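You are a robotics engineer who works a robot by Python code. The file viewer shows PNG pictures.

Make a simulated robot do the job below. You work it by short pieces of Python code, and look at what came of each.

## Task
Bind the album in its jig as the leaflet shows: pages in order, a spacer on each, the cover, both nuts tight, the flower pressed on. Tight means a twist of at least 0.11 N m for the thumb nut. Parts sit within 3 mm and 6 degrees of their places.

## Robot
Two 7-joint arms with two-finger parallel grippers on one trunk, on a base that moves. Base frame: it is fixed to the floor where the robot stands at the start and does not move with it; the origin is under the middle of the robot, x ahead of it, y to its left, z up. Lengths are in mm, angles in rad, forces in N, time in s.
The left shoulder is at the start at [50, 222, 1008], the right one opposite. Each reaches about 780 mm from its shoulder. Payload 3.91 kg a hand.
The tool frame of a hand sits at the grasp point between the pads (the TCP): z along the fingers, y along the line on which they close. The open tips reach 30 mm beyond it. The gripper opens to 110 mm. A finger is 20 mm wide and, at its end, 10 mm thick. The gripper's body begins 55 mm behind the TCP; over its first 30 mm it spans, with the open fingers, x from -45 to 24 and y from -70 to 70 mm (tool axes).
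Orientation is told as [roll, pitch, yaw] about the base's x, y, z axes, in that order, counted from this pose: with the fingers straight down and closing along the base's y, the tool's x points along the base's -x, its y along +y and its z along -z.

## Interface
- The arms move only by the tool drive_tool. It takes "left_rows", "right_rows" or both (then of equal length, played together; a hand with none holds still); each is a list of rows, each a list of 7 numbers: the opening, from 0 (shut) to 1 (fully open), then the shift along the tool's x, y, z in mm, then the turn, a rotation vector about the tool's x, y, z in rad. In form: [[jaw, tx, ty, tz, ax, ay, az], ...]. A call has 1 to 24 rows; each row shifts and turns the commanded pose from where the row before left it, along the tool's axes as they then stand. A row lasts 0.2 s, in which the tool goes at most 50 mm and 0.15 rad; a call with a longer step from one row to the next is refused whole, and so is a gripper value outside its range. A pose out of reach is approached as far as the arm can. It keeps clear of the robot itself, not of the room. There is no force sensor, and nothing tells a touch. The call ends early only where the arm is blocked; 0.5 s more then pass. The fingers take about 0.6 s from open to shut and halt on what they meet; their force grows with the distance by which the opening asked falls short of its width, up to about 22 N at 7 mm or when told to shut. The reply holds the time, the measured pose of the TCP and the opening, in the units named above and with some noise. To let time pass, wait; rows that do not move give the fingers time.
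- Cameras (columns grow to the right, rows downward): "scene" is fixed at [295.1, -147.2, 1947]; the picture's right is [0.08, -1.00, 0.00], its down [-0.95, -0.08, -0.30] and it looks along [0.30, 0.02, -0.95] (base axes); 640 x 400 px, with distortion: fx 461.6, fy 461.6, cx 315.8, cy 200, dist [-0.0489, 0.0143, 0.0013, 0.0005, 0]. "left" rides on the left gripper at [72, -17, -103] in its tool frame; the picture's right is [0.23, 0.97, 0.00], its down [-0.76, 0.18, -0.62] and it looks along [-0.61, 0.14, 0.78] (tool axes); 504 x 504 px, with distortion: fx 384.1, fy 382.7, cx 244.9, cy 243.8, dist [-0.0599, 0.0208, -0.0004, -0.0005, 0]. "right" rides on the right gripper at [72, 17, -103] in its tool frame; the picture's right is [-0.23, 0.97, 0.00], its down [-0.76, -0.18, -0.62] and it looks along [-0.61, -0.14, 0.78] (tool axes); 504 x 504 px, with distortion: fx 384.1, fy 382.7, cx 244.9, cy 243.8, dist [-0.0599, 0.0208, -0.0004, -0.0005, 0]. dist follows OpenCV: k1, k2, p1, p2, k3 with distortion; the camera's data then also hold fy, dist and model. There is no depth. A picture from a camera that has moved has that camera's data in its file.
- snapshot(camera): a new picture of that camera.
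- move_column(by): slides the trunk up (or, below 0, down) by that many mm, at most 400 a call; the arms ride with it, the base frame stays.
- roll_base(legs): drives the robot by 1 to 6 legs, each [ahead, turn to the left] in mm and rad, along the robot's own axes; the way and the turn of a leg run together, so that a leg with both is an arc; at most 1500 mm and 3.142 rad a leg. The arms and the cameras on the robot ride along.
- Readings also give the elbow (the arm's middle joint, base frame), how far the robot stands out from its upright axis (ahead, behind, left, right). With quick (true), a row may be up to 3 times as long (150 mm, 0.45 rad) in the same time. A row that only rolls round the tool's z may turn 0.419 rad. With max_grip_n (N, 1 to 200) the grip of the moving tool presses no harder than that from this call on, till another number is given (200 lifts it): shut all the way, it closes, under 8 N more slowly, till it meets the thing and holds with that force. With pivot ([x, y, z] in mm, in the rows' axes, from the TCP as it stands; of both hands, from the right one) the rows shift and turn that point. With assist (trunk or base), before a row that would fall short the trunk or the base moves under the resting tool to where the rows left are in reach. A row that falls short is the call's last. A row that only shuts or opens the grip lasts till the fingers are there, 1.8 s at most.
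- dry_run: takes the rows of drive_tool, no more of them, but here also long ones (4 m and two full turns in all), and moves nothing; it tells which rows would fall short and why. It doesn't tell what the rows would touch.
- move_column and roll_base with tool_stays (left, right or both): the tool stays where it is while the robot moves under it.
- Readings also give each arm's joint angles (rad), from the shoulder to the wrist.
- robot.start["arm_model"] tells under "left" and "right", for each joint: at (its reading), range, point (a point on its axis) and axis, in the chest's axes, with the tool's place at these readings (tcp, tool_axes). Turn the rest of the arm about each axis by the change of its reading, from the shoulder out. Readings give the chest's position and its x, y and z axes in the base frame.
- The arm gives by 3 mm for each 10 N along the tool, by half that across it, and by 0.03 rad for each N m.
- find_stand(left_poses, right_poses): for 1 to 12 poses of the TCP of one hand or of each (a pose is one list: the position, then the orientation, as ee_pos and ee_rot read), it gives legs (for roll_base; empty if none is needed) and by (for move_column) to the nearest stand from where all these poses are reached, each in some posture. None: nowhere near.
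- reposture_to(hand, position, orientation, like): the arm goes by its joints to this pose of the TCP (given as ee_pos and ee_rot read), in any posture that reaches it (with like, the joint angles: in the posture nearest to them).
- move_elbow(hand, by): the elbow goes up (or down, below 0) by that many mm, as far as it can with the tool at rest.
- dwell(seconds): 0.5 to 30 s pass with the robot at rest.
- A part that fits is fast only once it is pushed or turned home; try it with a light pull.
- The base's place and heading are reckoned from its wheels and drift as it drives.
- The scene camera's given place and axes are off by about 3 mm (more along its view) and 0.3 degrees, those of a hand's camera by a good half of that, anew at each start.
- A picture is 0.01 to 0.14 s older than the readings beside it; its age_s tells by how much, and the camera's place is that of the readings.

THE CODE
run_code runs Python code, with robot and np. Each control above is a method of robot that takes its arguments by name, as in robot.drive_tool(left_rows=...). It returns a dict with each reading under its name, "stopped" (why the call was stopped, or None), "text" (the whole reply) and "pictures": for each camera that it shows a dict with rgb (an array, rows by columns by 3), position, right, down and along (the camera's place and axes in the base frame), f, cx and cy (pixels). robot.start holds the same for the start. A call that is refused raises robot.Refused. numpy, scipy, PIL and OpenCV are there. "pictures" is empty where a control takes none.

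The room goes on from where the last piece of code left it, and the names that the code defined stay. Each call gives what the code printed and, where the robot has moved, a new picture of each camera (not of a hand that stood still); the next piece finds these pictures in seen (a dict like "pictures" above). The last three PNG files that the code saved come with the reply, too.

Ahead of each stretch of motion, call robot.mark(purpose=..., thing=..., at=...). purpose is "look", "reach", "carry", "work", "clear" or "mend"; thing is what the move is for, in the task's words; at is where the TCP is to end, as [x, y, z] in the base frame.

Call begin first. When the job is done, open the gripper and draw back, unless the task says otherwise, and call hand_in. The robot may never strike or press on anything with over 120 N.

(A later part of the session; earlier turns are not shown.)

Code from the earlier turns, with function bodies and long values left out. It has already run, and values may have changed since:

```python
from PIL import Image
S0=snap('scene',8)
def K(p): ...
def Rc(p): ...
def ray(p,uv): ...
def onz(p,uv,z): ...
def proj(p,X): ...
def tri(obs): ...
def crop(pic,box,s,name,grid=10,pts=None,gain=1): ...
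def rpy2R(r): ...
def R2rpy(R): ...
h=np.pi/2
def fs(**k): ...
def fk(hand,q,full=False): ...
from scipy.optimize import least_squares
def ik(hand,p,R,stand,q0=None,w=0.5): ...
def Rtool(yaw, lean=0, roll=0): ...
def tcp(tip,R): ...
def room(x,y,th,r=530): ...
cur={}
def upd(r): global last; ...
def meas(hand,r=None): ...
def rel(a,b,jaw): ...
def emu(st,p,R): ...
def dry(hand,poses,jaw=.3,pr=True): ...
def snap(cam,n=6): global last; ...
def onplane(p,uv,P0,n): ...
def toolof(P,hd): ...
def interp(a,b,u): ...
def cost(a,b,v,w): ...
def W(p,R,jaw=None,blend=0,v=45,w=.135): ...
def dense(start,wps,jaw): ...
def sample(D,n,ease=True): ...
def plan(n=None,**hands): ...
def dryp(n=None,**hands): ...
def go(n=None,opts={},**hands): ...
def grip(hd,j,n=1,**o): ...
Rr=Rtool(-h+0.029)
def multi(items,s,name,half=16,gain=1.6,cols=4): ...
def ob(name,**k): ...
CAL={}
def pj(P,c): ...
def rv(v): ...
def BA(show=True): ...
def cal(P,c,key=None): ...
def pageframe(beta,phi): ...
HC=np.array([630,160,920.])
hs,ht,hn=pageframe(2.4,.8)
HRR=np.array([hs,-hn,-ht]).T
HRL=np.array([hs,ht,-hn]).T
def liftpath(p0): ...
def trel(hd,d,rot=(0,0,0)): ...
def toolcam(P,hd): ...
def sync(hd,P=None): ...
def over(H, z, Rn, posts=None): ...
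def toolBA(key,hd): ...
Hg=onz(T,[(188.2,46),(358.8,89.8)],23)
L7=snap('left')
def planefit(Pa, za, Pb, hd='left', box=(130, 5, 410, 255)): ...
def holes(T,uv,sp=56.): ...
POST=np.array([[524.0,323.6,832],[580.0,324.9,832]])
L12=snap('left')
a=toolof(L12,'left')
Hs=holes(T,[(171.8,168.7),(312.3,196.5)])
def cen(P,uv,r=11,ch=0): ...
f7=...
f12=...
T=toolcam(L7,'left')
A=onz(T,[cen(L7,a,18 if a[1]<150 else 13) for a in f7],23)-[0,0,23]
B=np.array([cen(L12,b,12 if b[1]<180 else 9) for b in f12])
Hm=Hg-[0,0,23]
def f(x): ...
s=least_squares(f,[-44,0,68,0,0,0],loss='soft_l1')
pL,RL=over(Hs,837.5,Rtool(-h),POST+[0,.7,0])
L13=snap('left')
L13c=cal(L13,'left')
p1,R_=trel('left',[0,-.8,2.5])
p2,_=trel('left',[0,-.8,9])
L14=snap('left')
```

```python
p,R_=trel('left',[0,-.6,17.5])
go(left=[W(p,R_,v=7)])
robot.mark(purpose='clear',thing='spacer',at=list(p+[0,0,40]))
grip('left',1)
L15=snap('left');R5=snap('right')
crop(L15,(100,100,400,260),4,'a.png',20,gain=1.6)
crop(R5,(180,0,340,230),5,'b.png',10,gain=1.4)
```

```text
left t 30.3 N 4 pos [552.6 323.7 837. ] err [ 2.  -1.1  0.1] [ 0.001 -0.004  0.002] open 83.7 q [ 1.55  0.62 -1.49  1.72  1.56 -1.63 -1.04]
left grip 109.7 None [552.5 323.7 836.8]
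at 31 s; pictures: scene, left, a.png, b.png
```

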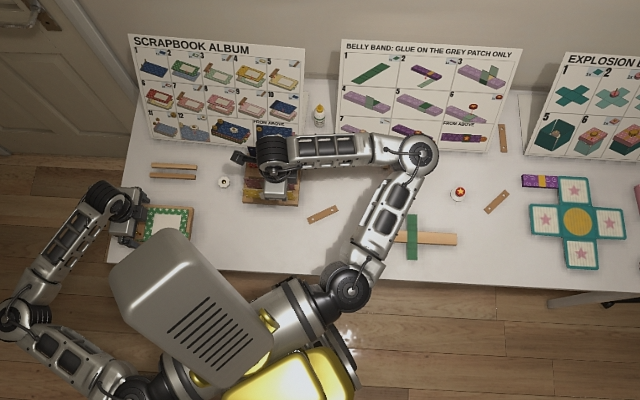

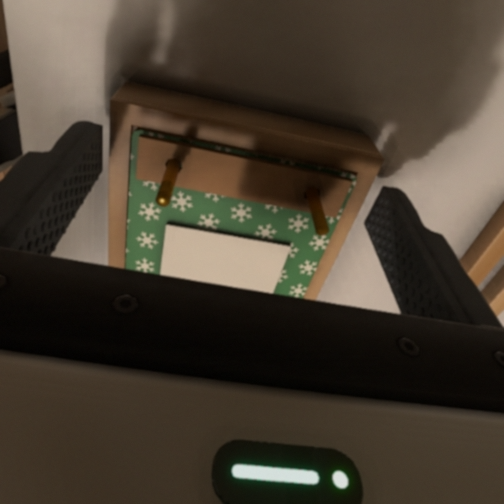

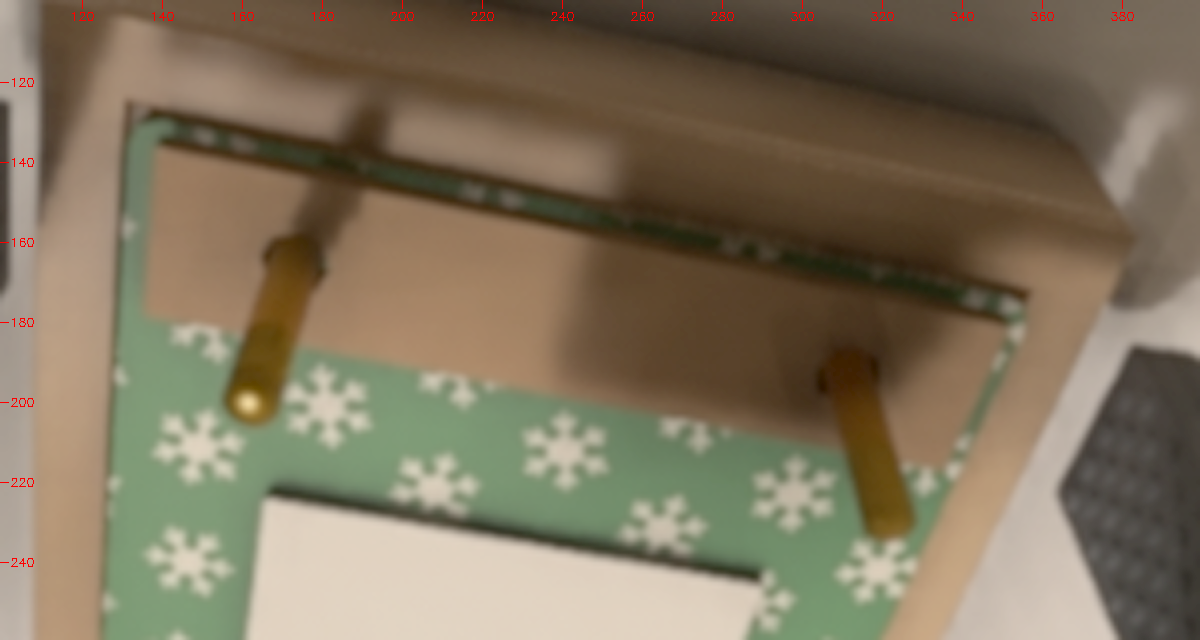

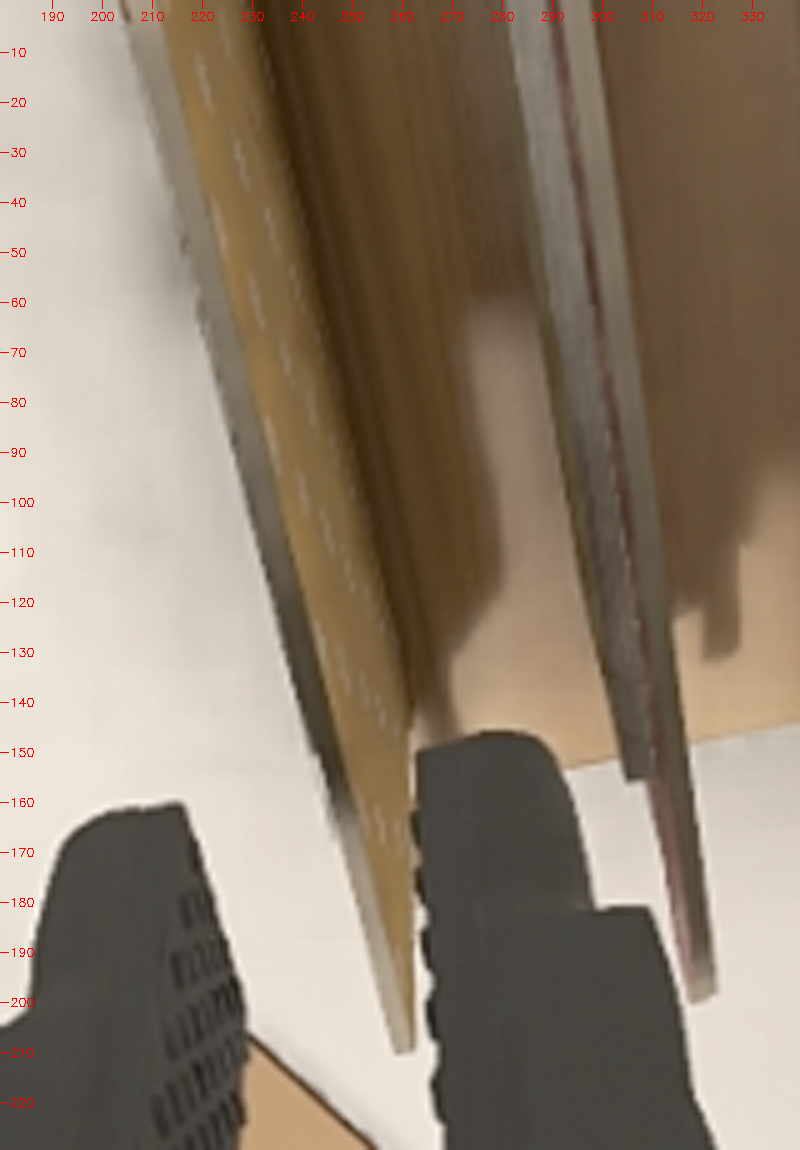

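```python
def pinch_target(P,uvF,uv0,off=-1.3,ztop=876):
    Pc=cal(P,'right'); X=onz(Pc,[uvF,uv0],ztop); d=(X[1]-X[0]);d/=np.linalg.norm(d); print('edge',X.ravel(),'yaw',np.arctan2(d[1],d[0])-h)
    return X[0]+25.5*d+[off,0,5]
pt=pinch_target(R5,(260.3,210),(208.5,0)); a=toolof(R5,'right');print(pt,a[0],R2rpy(a[1]),CAL['X']['yellowF'])
cur['right']=a; sync('left',L15)
robot.mark(purpose='reach',thing='yellow page',at=list(pt))
HLpre=HC+48*hn
wR=[W(pt+[0,0,28],Rr,blend=6,v=12),W(pt,Rr,v=12)]
wL=[W(cur['left'][0]+[0,0,48],cur['left'][1],blend=25,v=35),W(HLpre,HRL)]
if dryp(right=wR,left=wL):
    go(right=wR,left=wL); grip('right',0)
```

```text
edge [650.59  -53.667 876.    648.628  30.87  876.   ] yaw 0.02321284193839057
[648.698 -28.174 881.   ] [648.49  -28.496 919.829] [ 0.001 -0.001 -1.544] [649.003 -55.911 875.606]
dry 10 every row is in reach
right t 33.3 N 10 pos [646.9 -29.8 884.6] err [-1.8 -1.6  3.6] [-0.002 -0.001  0.001] open 16.0 q [ 1.84  1.07 -1.64  2.25 -1.36  1.62  0.17]
left t 33.3 N 10 pos [605.6 183.6 954.5] err [0.3 1.  0.1] [-0.004 -0.004 -0.002] open 109.7 q [ 1.47  0.59 -1.19  1.95  1.61 -1.13 -1.56]
right grip 4.2 None [647.1 -29.7 884.6]
at 34 s; pictures: scene, right, left
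```

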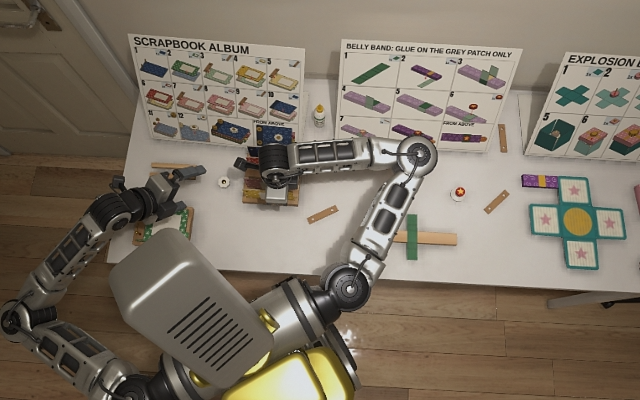

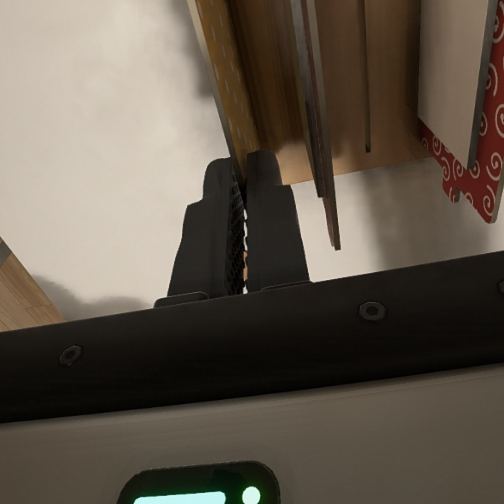

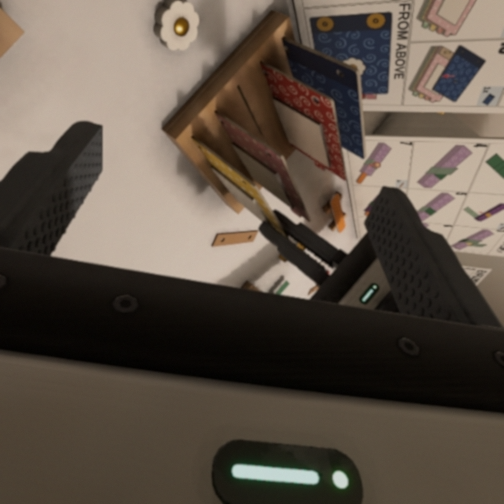

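```python
def present(up=8.6,soff=-42.5,noff=1.5,lift=104):
    p0=cur['right'][0];sd=Rr[:,0]; H=HC+soff*hs+(45+up)*ht+noff*hn
    robot_at=list(H)
    return [W(p0+[0,0,40],Rr,blend=14,v=28),W(p0+45*sd+[0,0,lift],Rr,blend=18),W(H+[0,0,0],HRR)]
cur['right']=(cur['right'][0]+[-1.2,-1,2.5],cur['right'][1])
wR=present()
robot.mark(purpose='carry',thing='yellow page',at=list(wR[-1]['p']))
if dryp(right=wR):
    go(right=wR); L16=snap('left');R16=snap('right')
    crop(L16,(115,0,405,290),4,'a.png',20,gain=1.3)
    crop(R16,(20,0,300,200),4,'b.png',20,gain=1.3)
```

```text
dry 12 every row is in reach
right t 36.7 N 12 pos [630.1 102.4 956.5] err [ 1.2 -1.  -1.9] [-0.001  0.004  0.001] open 4.2 q [ 1.74  0.93 -1.52  1.86 -0.79  1.2   0.63]
at 37 s; pictures: scene, right, a.png, b.png
```

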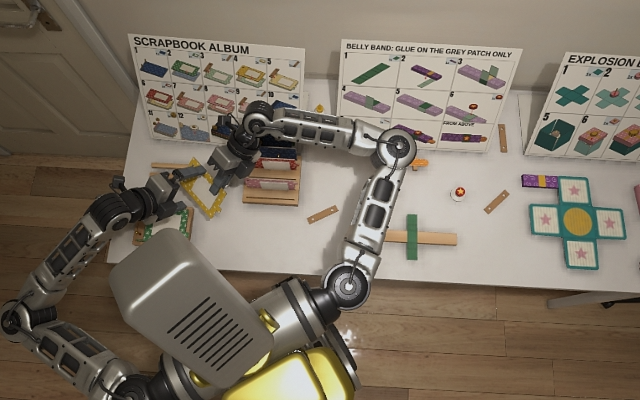

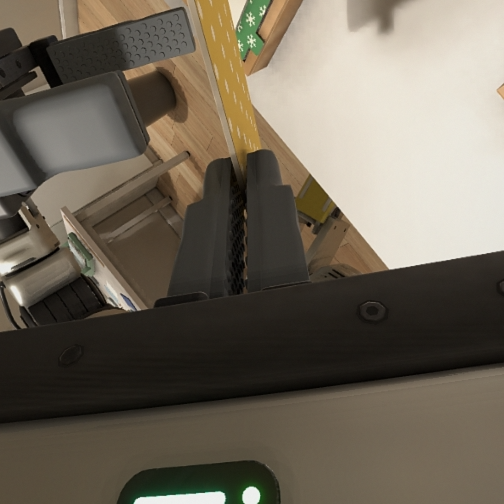

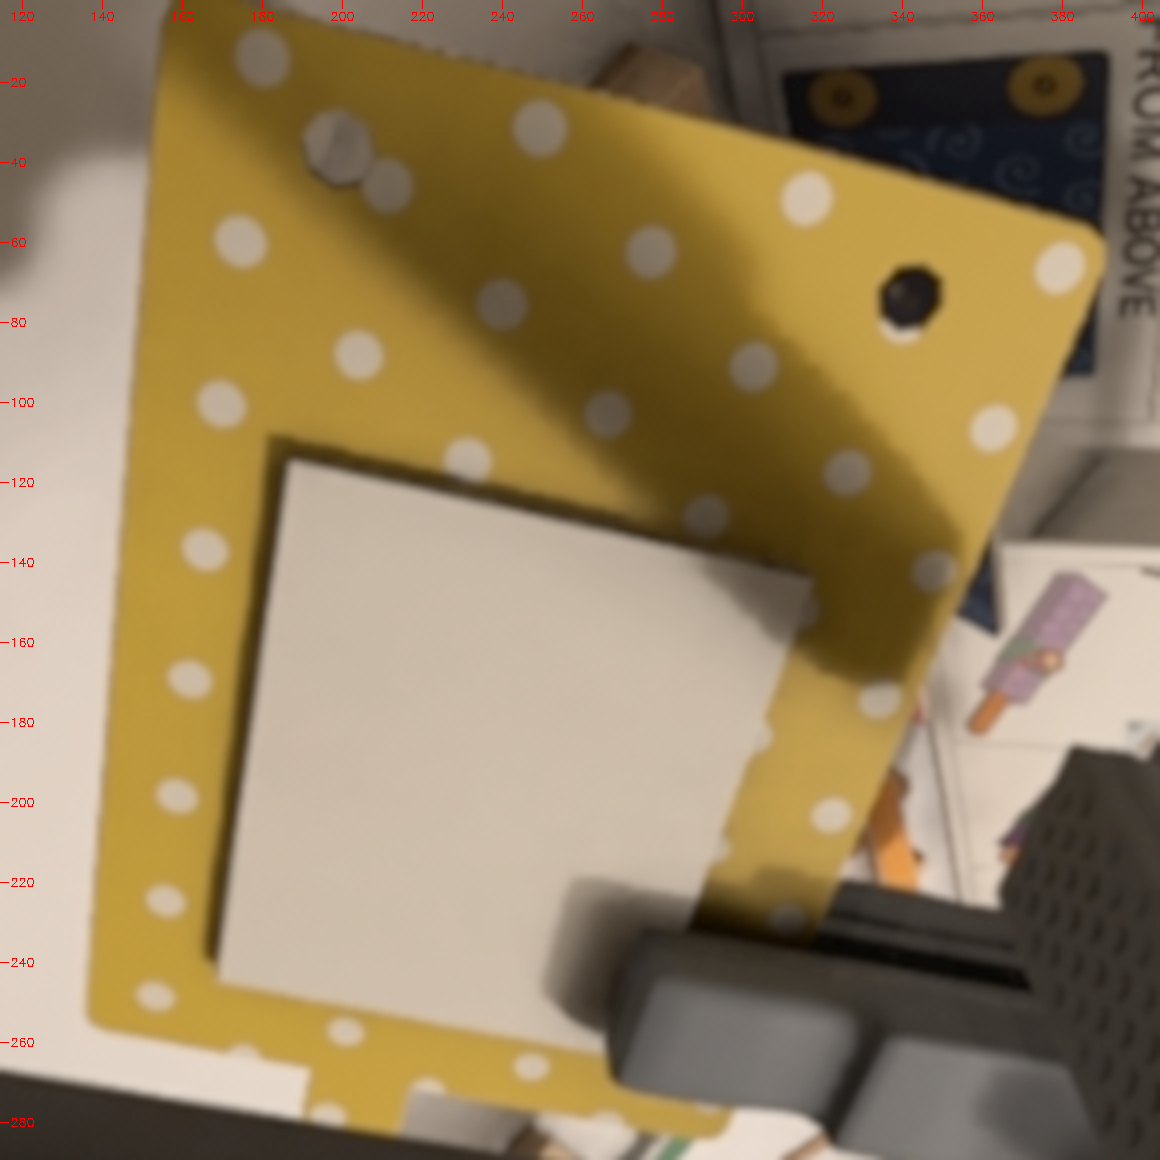

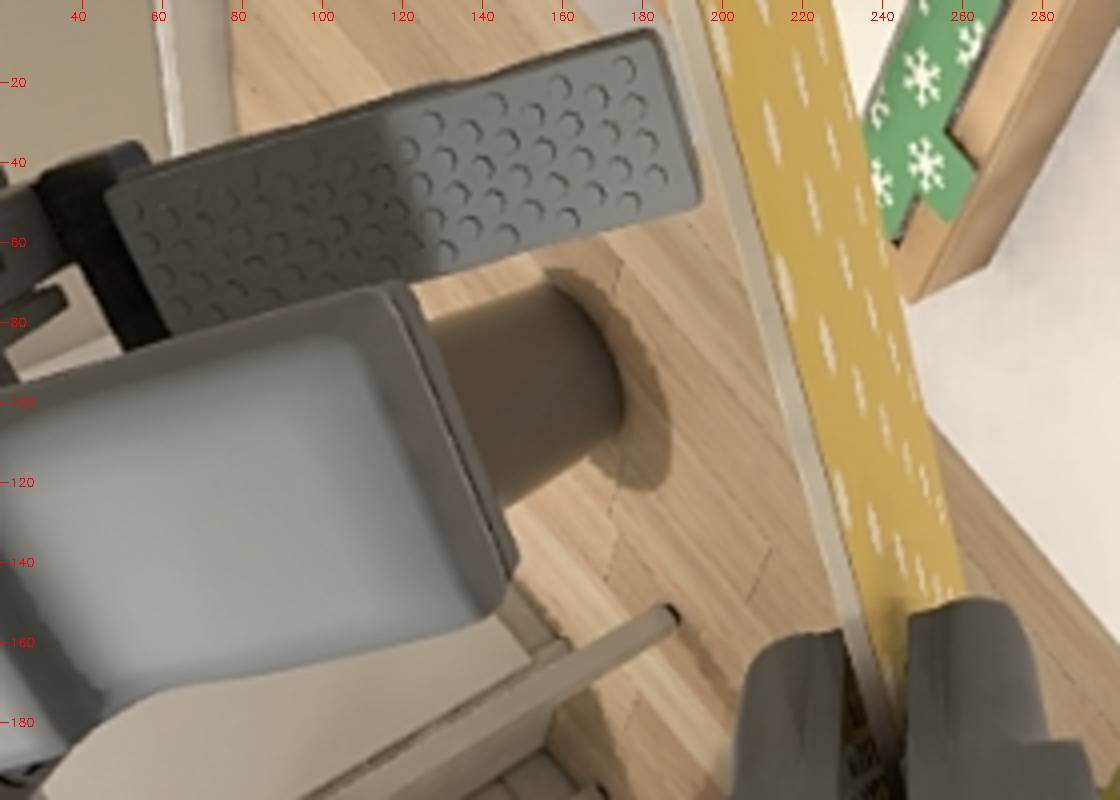

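```python
T=toolcam(L16,'left');Hy=holes(T,[(199,36.5),(342,74)],56.1);print(Hy)
def hand_depth(Lp,Rp,tip,edge,back,up):
    TR=toolcam(Rp,'right');ez=np.array([0,0,1.])
    pl,Rl_=toolof(Lp,'left');pr,Rr_=toolof(Rp,'right')
    a=onplane(TR,tip,[0,0,up+45+55.6],ez);b=onplane(TR,edge,[0,0,up],ez);c=onplane(TR,back,[0,0,up+90],ez)
    print('tips y',a[:,1],'top edge y',b[:,1],'bottom back y',c[:,1]); print('tips by FK',((pl+30*Rl_[:,2]-55*Rl_[:,1])-pr)@Rr_)
hand_depth(L16,R16,[(184,6),(195.5,50)],[(186.5,0),(192.5,0),(218,115),(223.5,115)],[(226.5,0),(258,140)],8.6)
```

```text
[[ 42.627 -26.784  50.731]
 [ 42.234  29.315  50.731]]
tips y [-16.975 -17.501] top edge y [-0.058  1.388 -0.255  1.306] bottom back y [4.029 3.877]
tips by FK [ 43.465 -18.287 109.675]
at 37 s; pictures: none, as the robot has not moved
```

```python
p,R=trel('left',[-2,.8,26.2],[-.02,0,.005])
robot.mark(purpose='reach',thing='yellow page (handover to the left hand)',at=list(p))
go(left=[W(p,R,v=14)])
grip('left',0)
L17=snap('left');R17=snap('right')
crop(R17,(100,0,330,200),4,'a.png',20,gain=1.3)
crop(L17,(120,0,430,140),4,'b.png',20,gain=1.3)
```

```text
left t 37.4 N 2 pos [616.4 171.2 936.1] err [-1.5  2.8 -0.1] [-0.007 -0.002 -0.   ] open 109.7 q [ 1.44  0.55 -1.22  1.94  1.54 -1.08 -1.54]
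left grip 89.5 None [616.6 170.8 936.4]
at 39 s; pictures: scene, left, a.png, b.png
```

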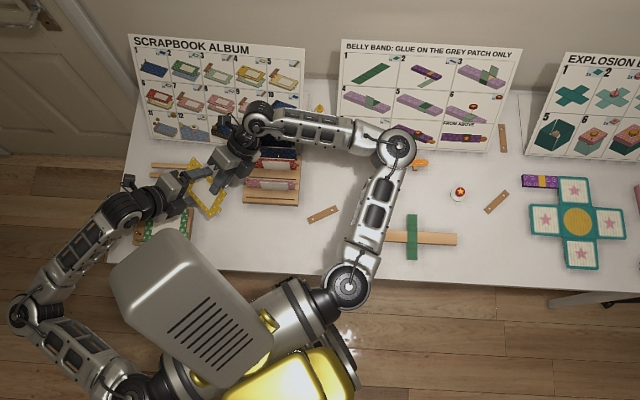

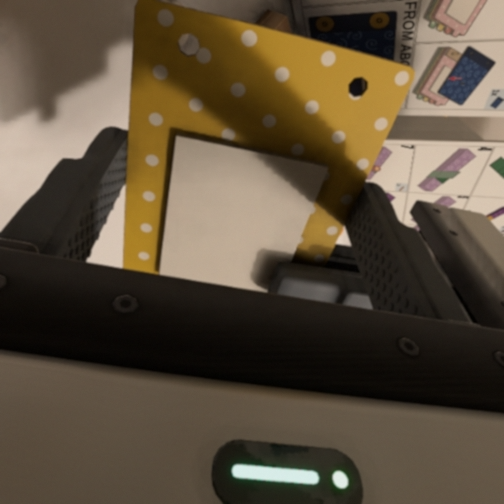

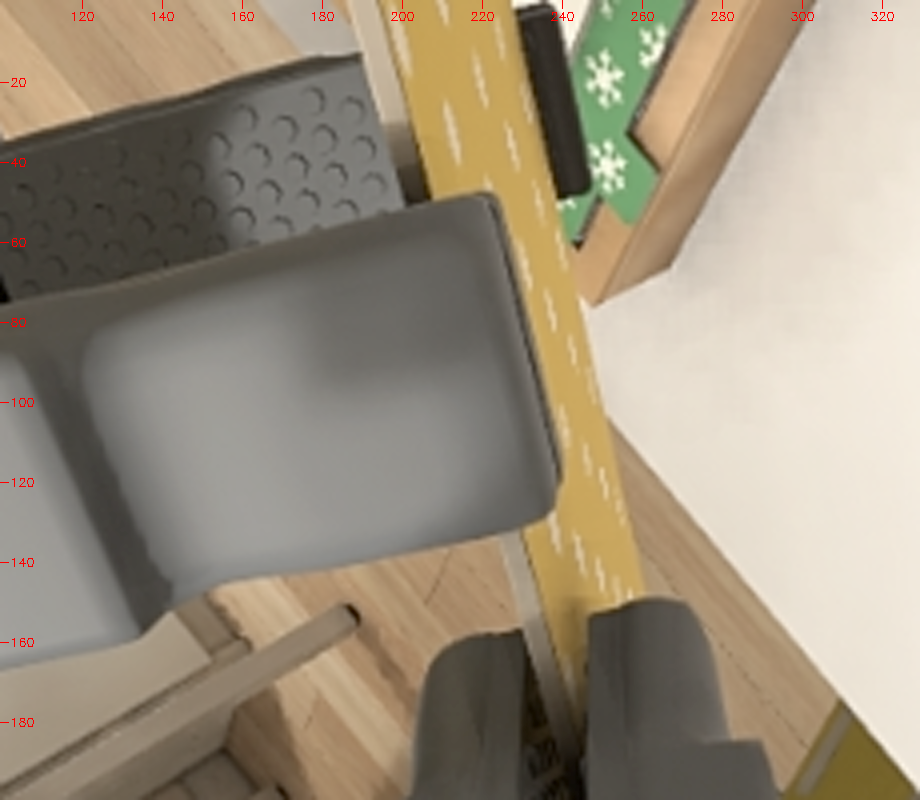

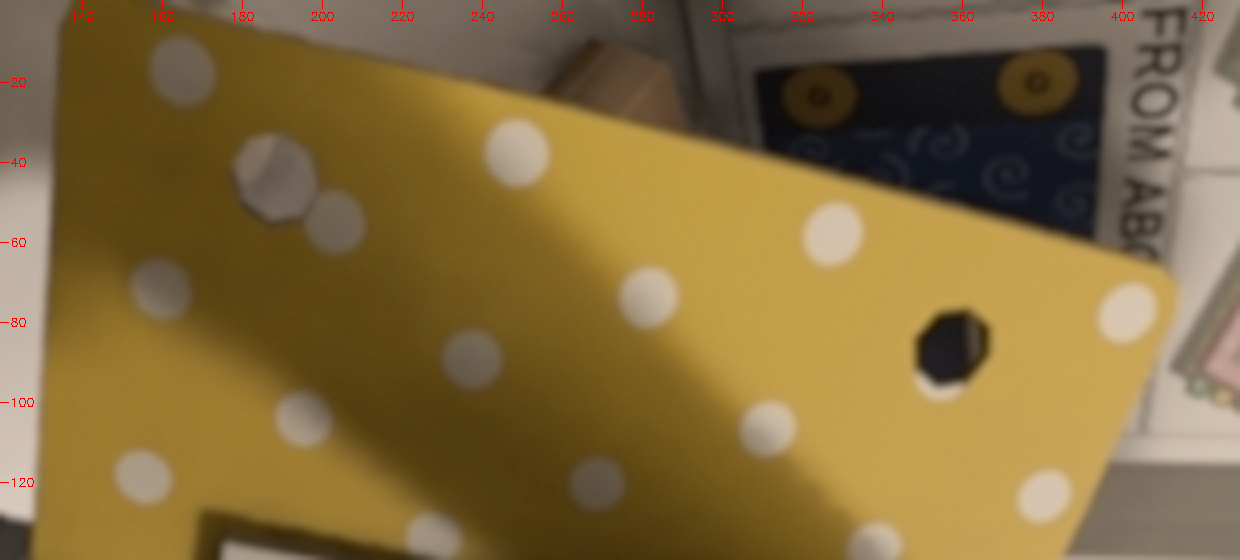

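```python
T=toolcam(L17,'left');Hy=holes(T,[(188.2,44.3),(357.7,86.5)],56.1);print(Hy)
CAL['dr'];S0c=cal(S0,'scene','S0')
SP={k:onz(S0c,uv,782) for k,uv in dict(A=[(312.4,218.7),(331.6,209.5)],B=[(489.1,208),(503.3,194.7)],C=[(503.2,147),(501.4,128.3)]).items()}
NUT=onz(S0c,[(382.6,203.3),(394.2,190)],790);print(NUT)
for k,v in SP.items(): d=v[1]-v[0];print(k,v.mean(0),np.arctan2(d[1],d[0]),np.linalg.norm(d))
d=SP['A'][1]-SP['A'][0];RA=Rtool(np.arctan2(d[1],d[0])-h);cA=SP['A'].mean(0)
wR=[W(cur['right'][0]+42*ht,HRR,blend=18),W([cA[0],cA[1]+30,950],RA,blend=40),W([cA[0],cA[1],850],RA),W([cA[0],cA[1],809],RA)]
dryp(right=wR)
for dz in (0,40,60,80,100):
    print(dz,ik('right',[cA[0],cA[1],809],RA,(250.2,-34.8,.593,1008+dz),[1.3,1.6,-1.3,2.4,-1.6,1.5,.9]),ik('right',[cA[0],cA[1],835],RA,(250.2,-34.8,.593,1008+dz),[1.3,1.6,-1.3,2.4,-1.6,1.5,.9])[1])
```

```text
[[ 44.745 -28.012  24.514]
 [ 44.858  28.088  24.514]]
[[ 662.188 -289.311  790.   ]
 [ 701.478 -318.455  790.   ]]
A [ 622.063 -133.477  782.   ] -1.0273178931758047 56.16987013005514
B [ 695.441 -591.731  782.   ] -0.7719899103172136 56.35831642232233
C [ 883.461 -615.451  782.   ] 0.046200980793160616 56.98535482194434
dry 11 right hand would fall short: row 10 (row 10: joint 4 at its end (1 is at the shoulder); short by 11.0 mm and 0.0 rad; the last pose is in reach with the trunk moved by -50.0 mm; with assist the robot looks for a place from which the rows are in reach)
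0 (array([ 1.086,  1.526, -1.123,  2.503, -1.594,  1.571,  1.022]), np.float64(5.490087723844361)) 5.144831897233305
40 (array([ 1.101,  1.521, -1.332,  2.503, -1.765,  1.454,  1.04 ]), np.float64(1.6373944313542654)) 4.744960300472869
60 (array([ 1.134,  1.509, -1.459,  2.492, -1.848,  1.398,  1.055]), np.float64(0.0009332364523047253)) 2.5531547518327384
80 (array([ 1.087,  1.489, -1.498,  2.466, -1.921,  1.35 ,  1.065]), np.float64(0.0011548828125331181)) 0.0008681288953280031
100 (array([ 1.041,  1.464, -1.532,  2.435, -1.989,  1.304,  1.076]), np.float64(0.0013736396970701627)) 0.0010881932120431399
at 39 s; pictures: scene
```

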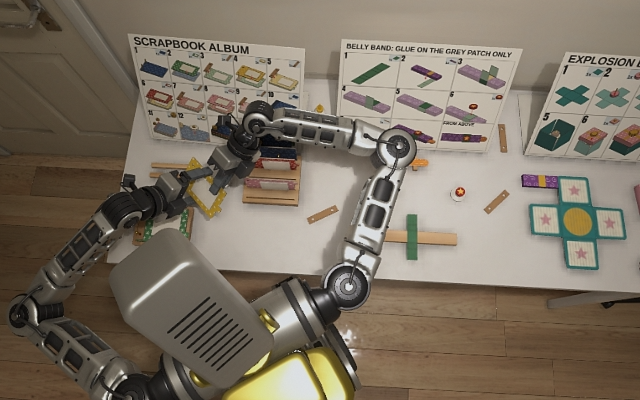

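```python
hv=np.array([np.cos(.593),np.sin(.593),0])*24
pL,RL=over(Hy,850,Rtool(-h))
robot.mark(purpose='carry',thing='yellow page',at=list(pL))
grip('right',.15)
cur['left']=interp(cur['left'],toolof(L17,'left'),.5)
wR=[W(cur['right'][0]+42*ht,HRR,blend=18),W(np.r_[cA[:2],950]+hv+[0,40,0],RA,blend=45,jaw=.92),W(np.r_[cA[:2],850]+hv,RA)]
wL=[W(cur['left'][0]-12*ht,cur['left'][1],blend=6,v=15),W(pL+hv+[0,0,18],RL,blend=12),W(pL+hv,RL,v=20)]
rows,ends,N=plan(right=wR,left=wL)
print([(q[0].round(0).tolist(),j) for q,j in ends['right']])
```

```text
right grip 17.1 None [630.1 102.  956.5]
[([639.0, 94.0, 972.0], 0.15), ([650.0, 67.0, 984.0], 0.15), ([649.0, 44.0, 979.0], 0.92), ([648.0, 21.0, 973.0], 0.92), ([646.0, -2.0, 968.0], 0.92), ([645.0, -25.0, 963.0], 0.92), ([644.0, -49.0, 956.0], 0.92), ([642.0, -77.0, 939.0], 0.92), ([642.0, -98.0, 906.0], 0.92), ([642.0, -113.0, 869.0], 0.92), ([642.0, -120.0, 850.0], 0.92)]
at 39 s; pictures: scene, right
```

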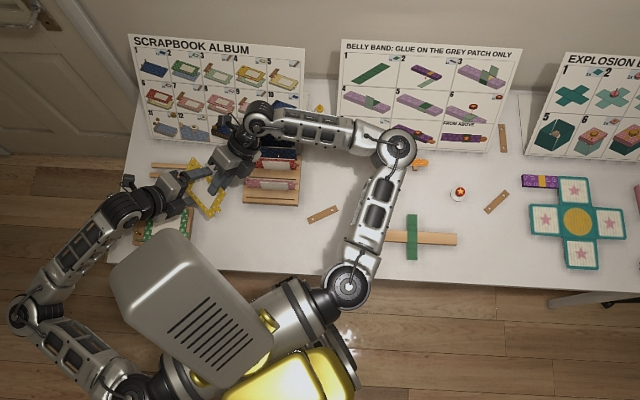

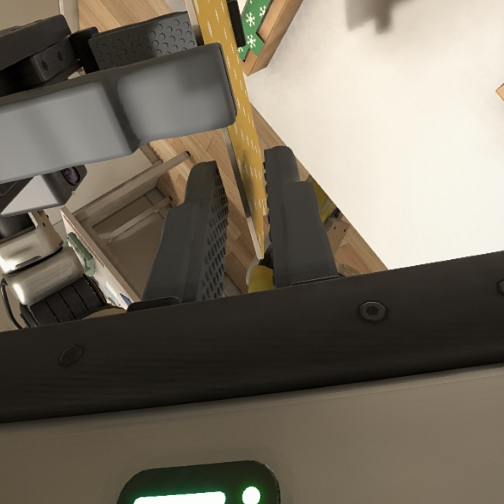

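```python
if dryp(right=wR,left=wL):
    go(right=wR,left=wL)
    b0=np.array(last['chest position']);h0=last['robot x, y, heading']
    r=upd(robot.roll_base(legs=[[-24,0]]));print(r['stopped'],b0,r['chest position'],h0,r['robot x, y, heading'])
    L18=snap('left');R18=snap('right')
    for hd,P in (('left',L18),('right',R18)):
        a=toolof(P,hd);print(hd,a[0],meas(hd)[0],cur[hd][0]-hv); cur[hd]=(cur[hd][0]-hv,cur[hd][1])
    crop(L18,(120,0,430,140),4,'a.png',20,gain=1.5,pts=proj(cal(L18,'left'),np.r_[POST,[CAL['X']['jig1']]]))
    crop(R18,(100,40,400,270),4,'b.png',20,gain=1.2)
```

```text
dry 11 every row is in reach
right t 41.9 N 11 pos [ 639.4 -119.1  850. ] err [-2.6  1.   0. ] [ 0.004 -0.     0.   ] open 101.3 q [ 1.82  1.46 -1.71  2.44 -1.48  1.61  1.03]
left t 41.9 N 11 pos [572.5 292.  873.7] err [-0.3 -0.9 -0.8] [ 0.002 -0.004 -0.002] open 89.5 q [ 1.62  0.5  -1.48  1.67  1.62 -1.68 -0.97]
None [ 249.6  -35.2 1015.9] [230.8, -48.3, 1015.4] [251.5, -38.7, 0.593] [228.8, -47.5, 0.593]
left [552.424 278.991 873.721] [551.9 279.6 873.6] [552.912 279.457 874.514]
right [ 620.681 -131.701  851.726] [ 621.8 -132.   849.3] [ 622.063 -133.477  850.   ]
at 43 s; pictures: scene, right, left, a.png, b.png
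```

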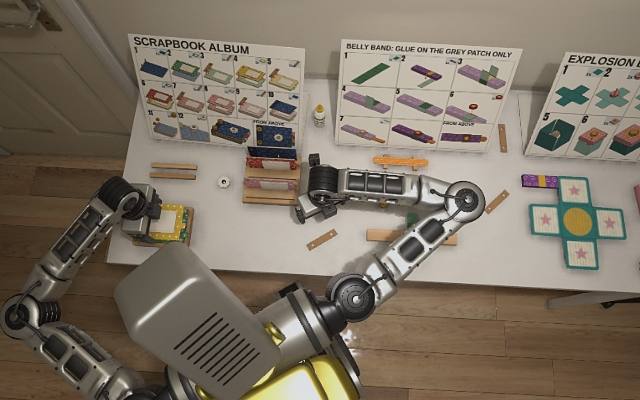

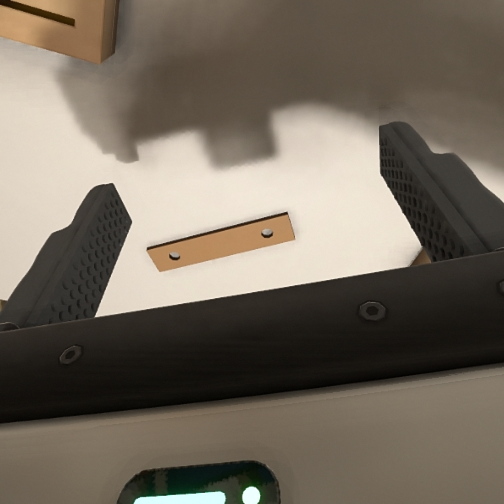

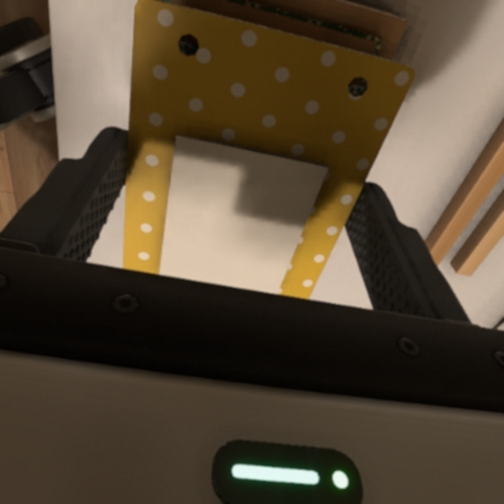

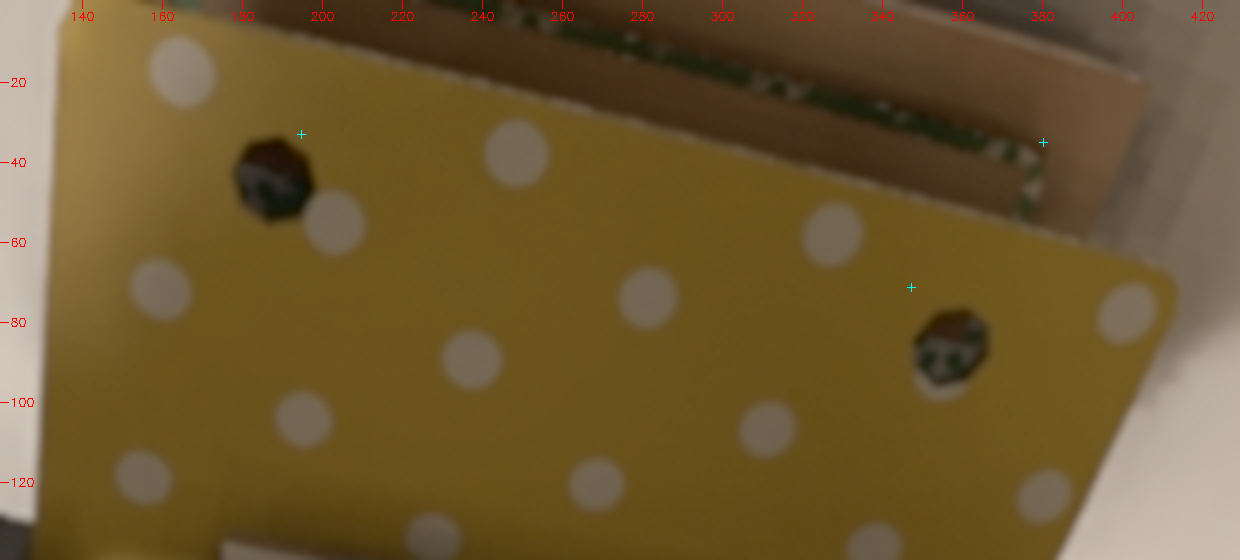

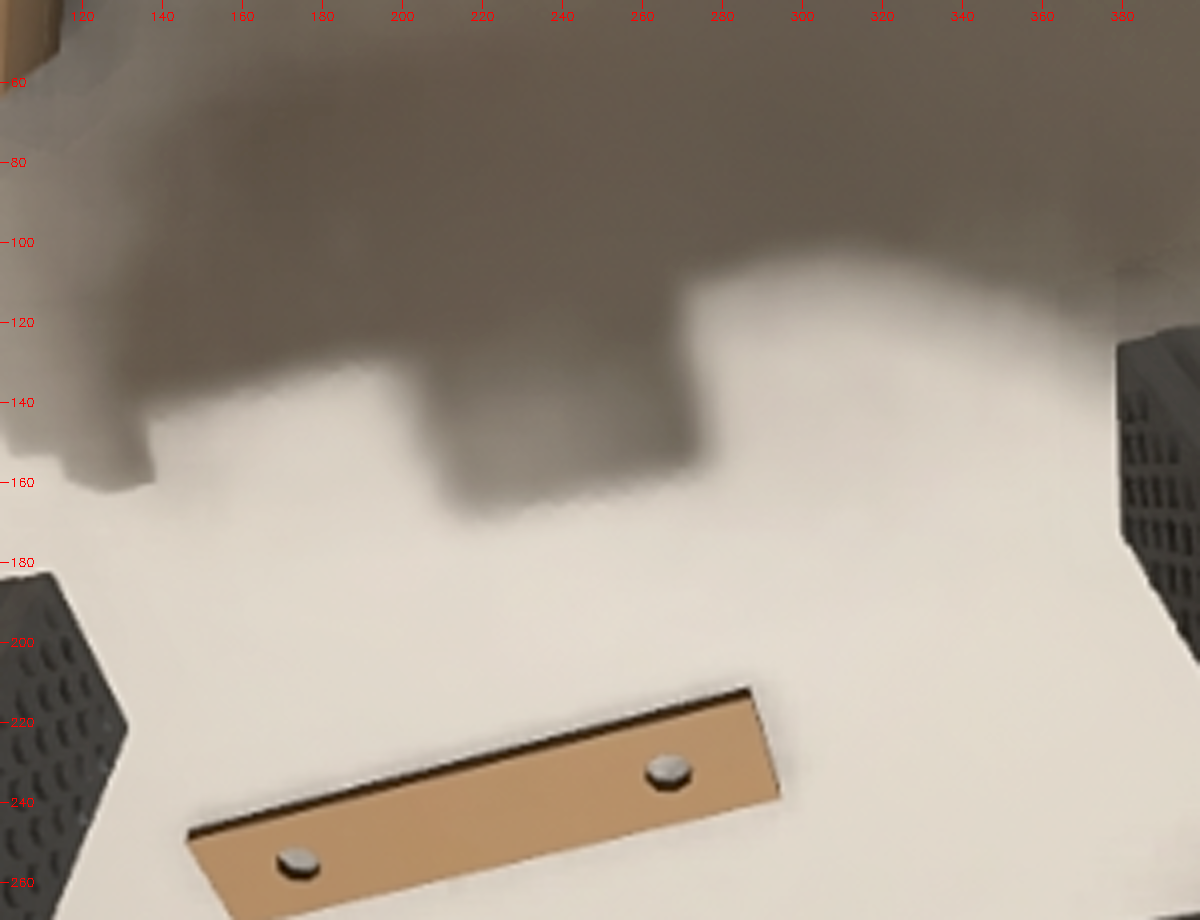

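```python
S2=snap('scene',8);S2c=dict(S0c);S2c['rgb']=S2['rgb']
crop(S2,(290,215,360,265),12,'a.png',10)
crop(R18,(135,200,305,280),7,'b.png',10)
d=np.abs(S2['rgb'].astype(int)-S0['rgb']).max(2); Image.fromarray(np.vstack([S0['rgb'][100:290],S2['rgb'][100:290]])).resize((1280,760)).save('c.png')
TR=toolcam(R18,'right');Ha=holes(TR,[(174,255.3),(266.5,232.8)]);a=toolof(R18,'right');print(Ha,Ha@a[1].T+a[0])
```

```text
[[-61.57  -56.845  69.338]
 [-57.619  -0.984  69.338]] [[ 538.549 -114.685  782.482]
 [ 570.865 -160.42   782.284]]
at 43 s; pictures: a.png, b.png, c.png
```

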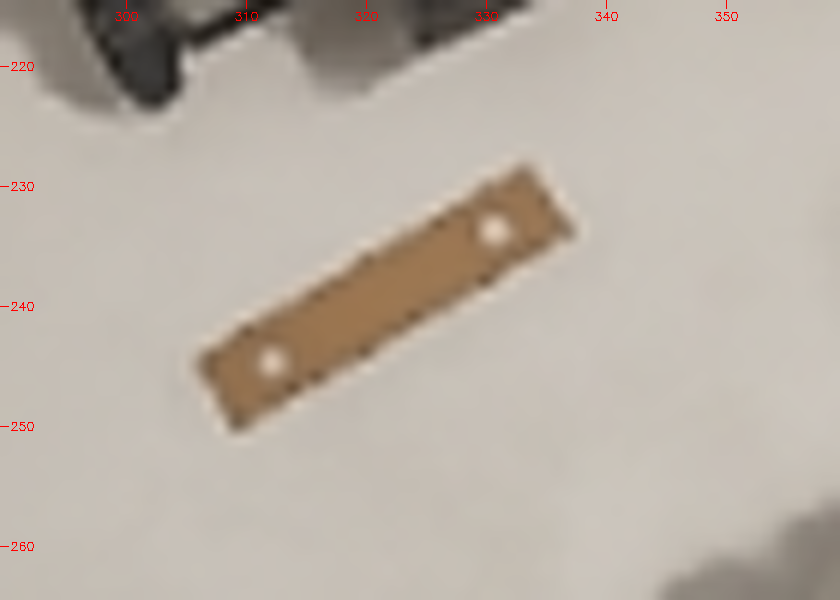

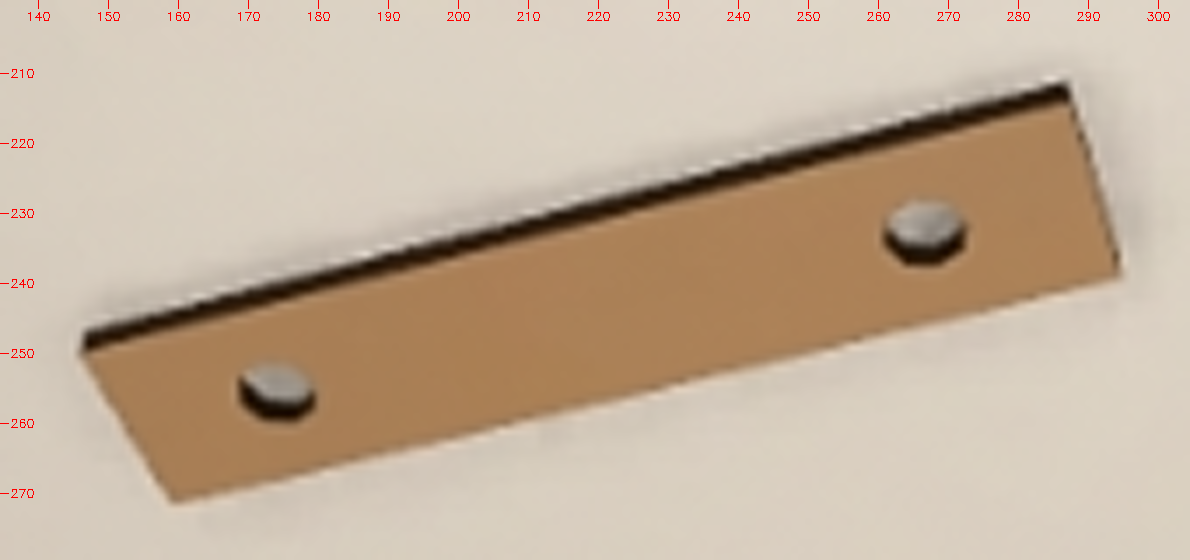

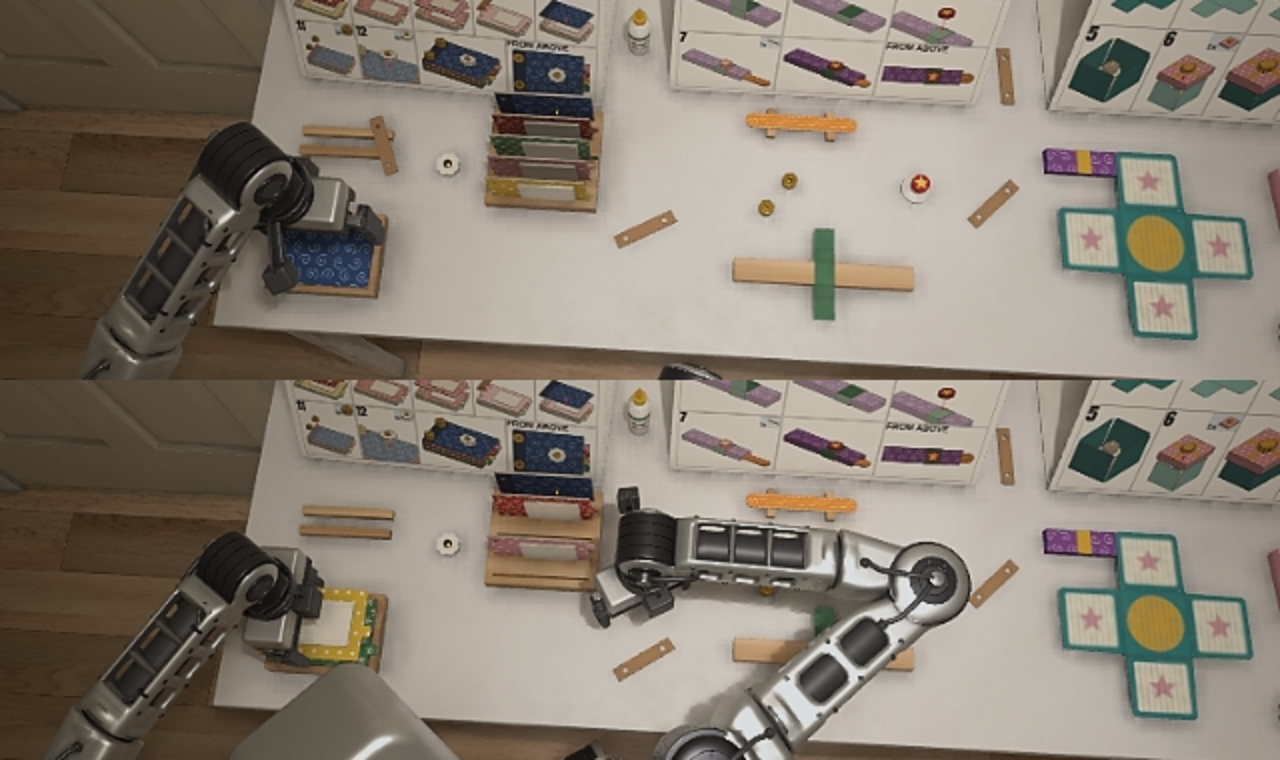

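```python
T=toolcam(L18,'left');Hy=holes(T,[(188.0,44.3),(357.4,86.5)],56.1)
cur['left']=interp(toolof(L18,'left'),meas('left'),.4)
pL,RL=over(Hy,837.5,Rtool(-h));print(pL-cur['left'][0])
go(left=[W(pL,RL,v=7)]); L19=snap('left')
def holeview(P,uvs,hd='left',name='a.png',gain=1.8):
    pr_=proj(cal(P,hd),POST);print('pred tips',pr_.ravel())
    multi([(P,u) for u in uvs],16,name,half=20,gain=gain,cols=2)
holeview(L19,[(188,44.3),(357.4,86.5)])
```

```text
[  0.772   0.261 -11.574]
left t 43.6 N 2 pos [553.9 279.3 863.3] err [ 0.9 -0.2  1.2] [ 0.002 -0.006 -0.003] open 89.5 q [ 1.61  0.5  -1.48  1.67  1.61 -1.68 -0.98]
pred tips [187.685  46.425 350.399  86.268]
at 44 s; pictures: scene, left, a.png
```

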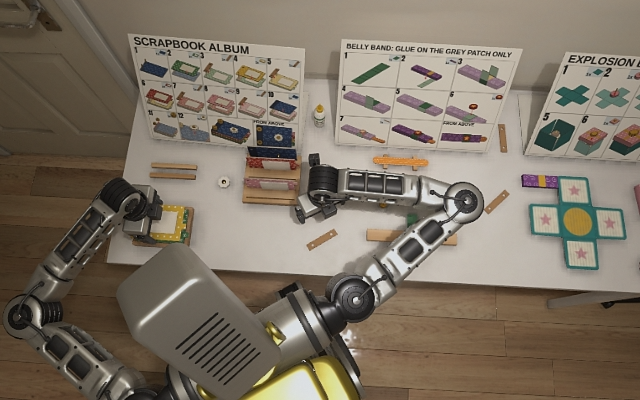

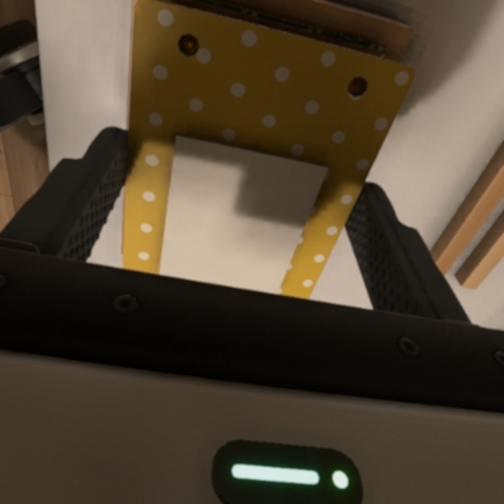

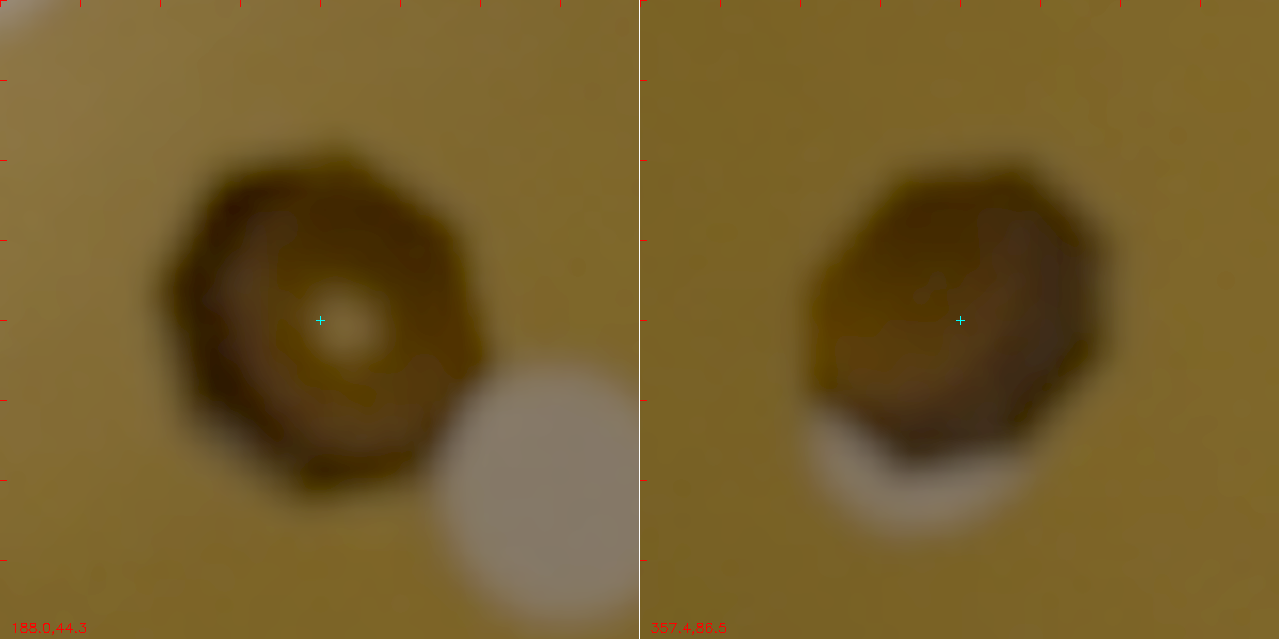

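```python
def tipoff(P,uvs,H,hd='left'):
    zt_=(toolof(P,hd)[0][2]+meas(hd)[0][2])/2-832
    o=onz(toolcam(P,hd),uvs,zt_)-H;print('tip z in tool',zt_,'offset',o[:,:2].ravel());return o.mean(0)
o=tipoff(L19,[(189.7,44.5),(353.2,85)],Hy)
p1,R_=trel('left',[o[0],o[1],3]);p2,_=trel('left',[o[0],o[1],10])
go(left=[W(p1,R_,v=3.5),W(p2,R_,v=7)]); L20=snap('left')
multi([(L20,(188,44.3)),(L20,(357.4,86.5))],16,'a.png',half=20,gain=1.8,cols=2)
```

```text
tip z in tool 30.49981696188422 offset [-1.207  0.034 -1.139  0.426]
left t 44.4 N 2 pos [553.2 278.9 851.8] err [-0.   0.6 -0.3] [ 0.004 -0.004 -0.003] open 89.5 q [ 1.59  0.5  -1.49  1.68  1.6  -1.66 -0.97]
at 44 s; pictures: scene, left, a.png
```

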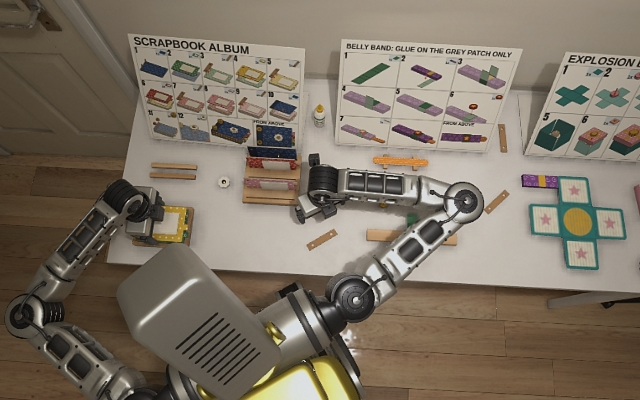

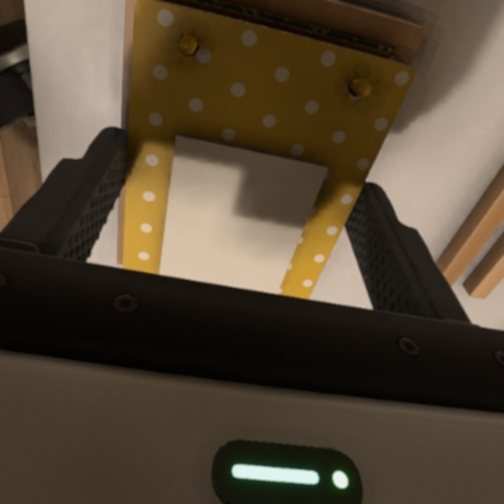

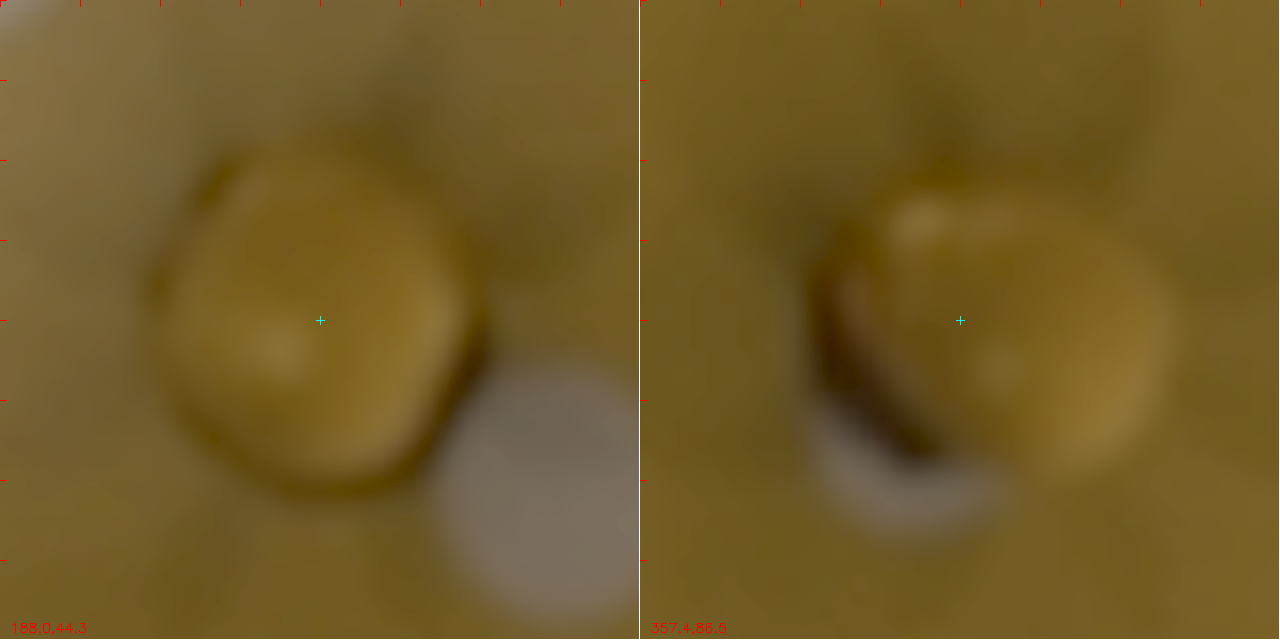

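```python
p,R_=trel('left',[.2,.3,14.5])
go(left=[W(p,R_,v=7)])
robot.mark(purpose='clear',thing='yellow page',at=[440,450,900])
grip('left',1)
L21=snap('left');R21=snap('right')
crop(L21,(100,0,450,300),3,'a.png',20,gain=1.4)
TR=toolcam(R21,'right');print(toolof(R21,'right')[0],meas('right')[0])
crop(R21,(135,200,305,280),7,'b.png',10)
```

```text
left t 45.3 N 4 pos [553.9 280.6 838.8] err [0.4 2.1 1.2] [ 0.    -0.004 -0.003] open 89.5 q [ 1.57  0.51 -1.5   1.68  1.57 -1.64 -0.97]
left grip 110.2 None [553.4 279.8 836.1]
[ 620.644 -131.744  851.661] [ 621.8 -132.   849.2]
at 46 s; pictures: scene, left, a.png, b.png
```

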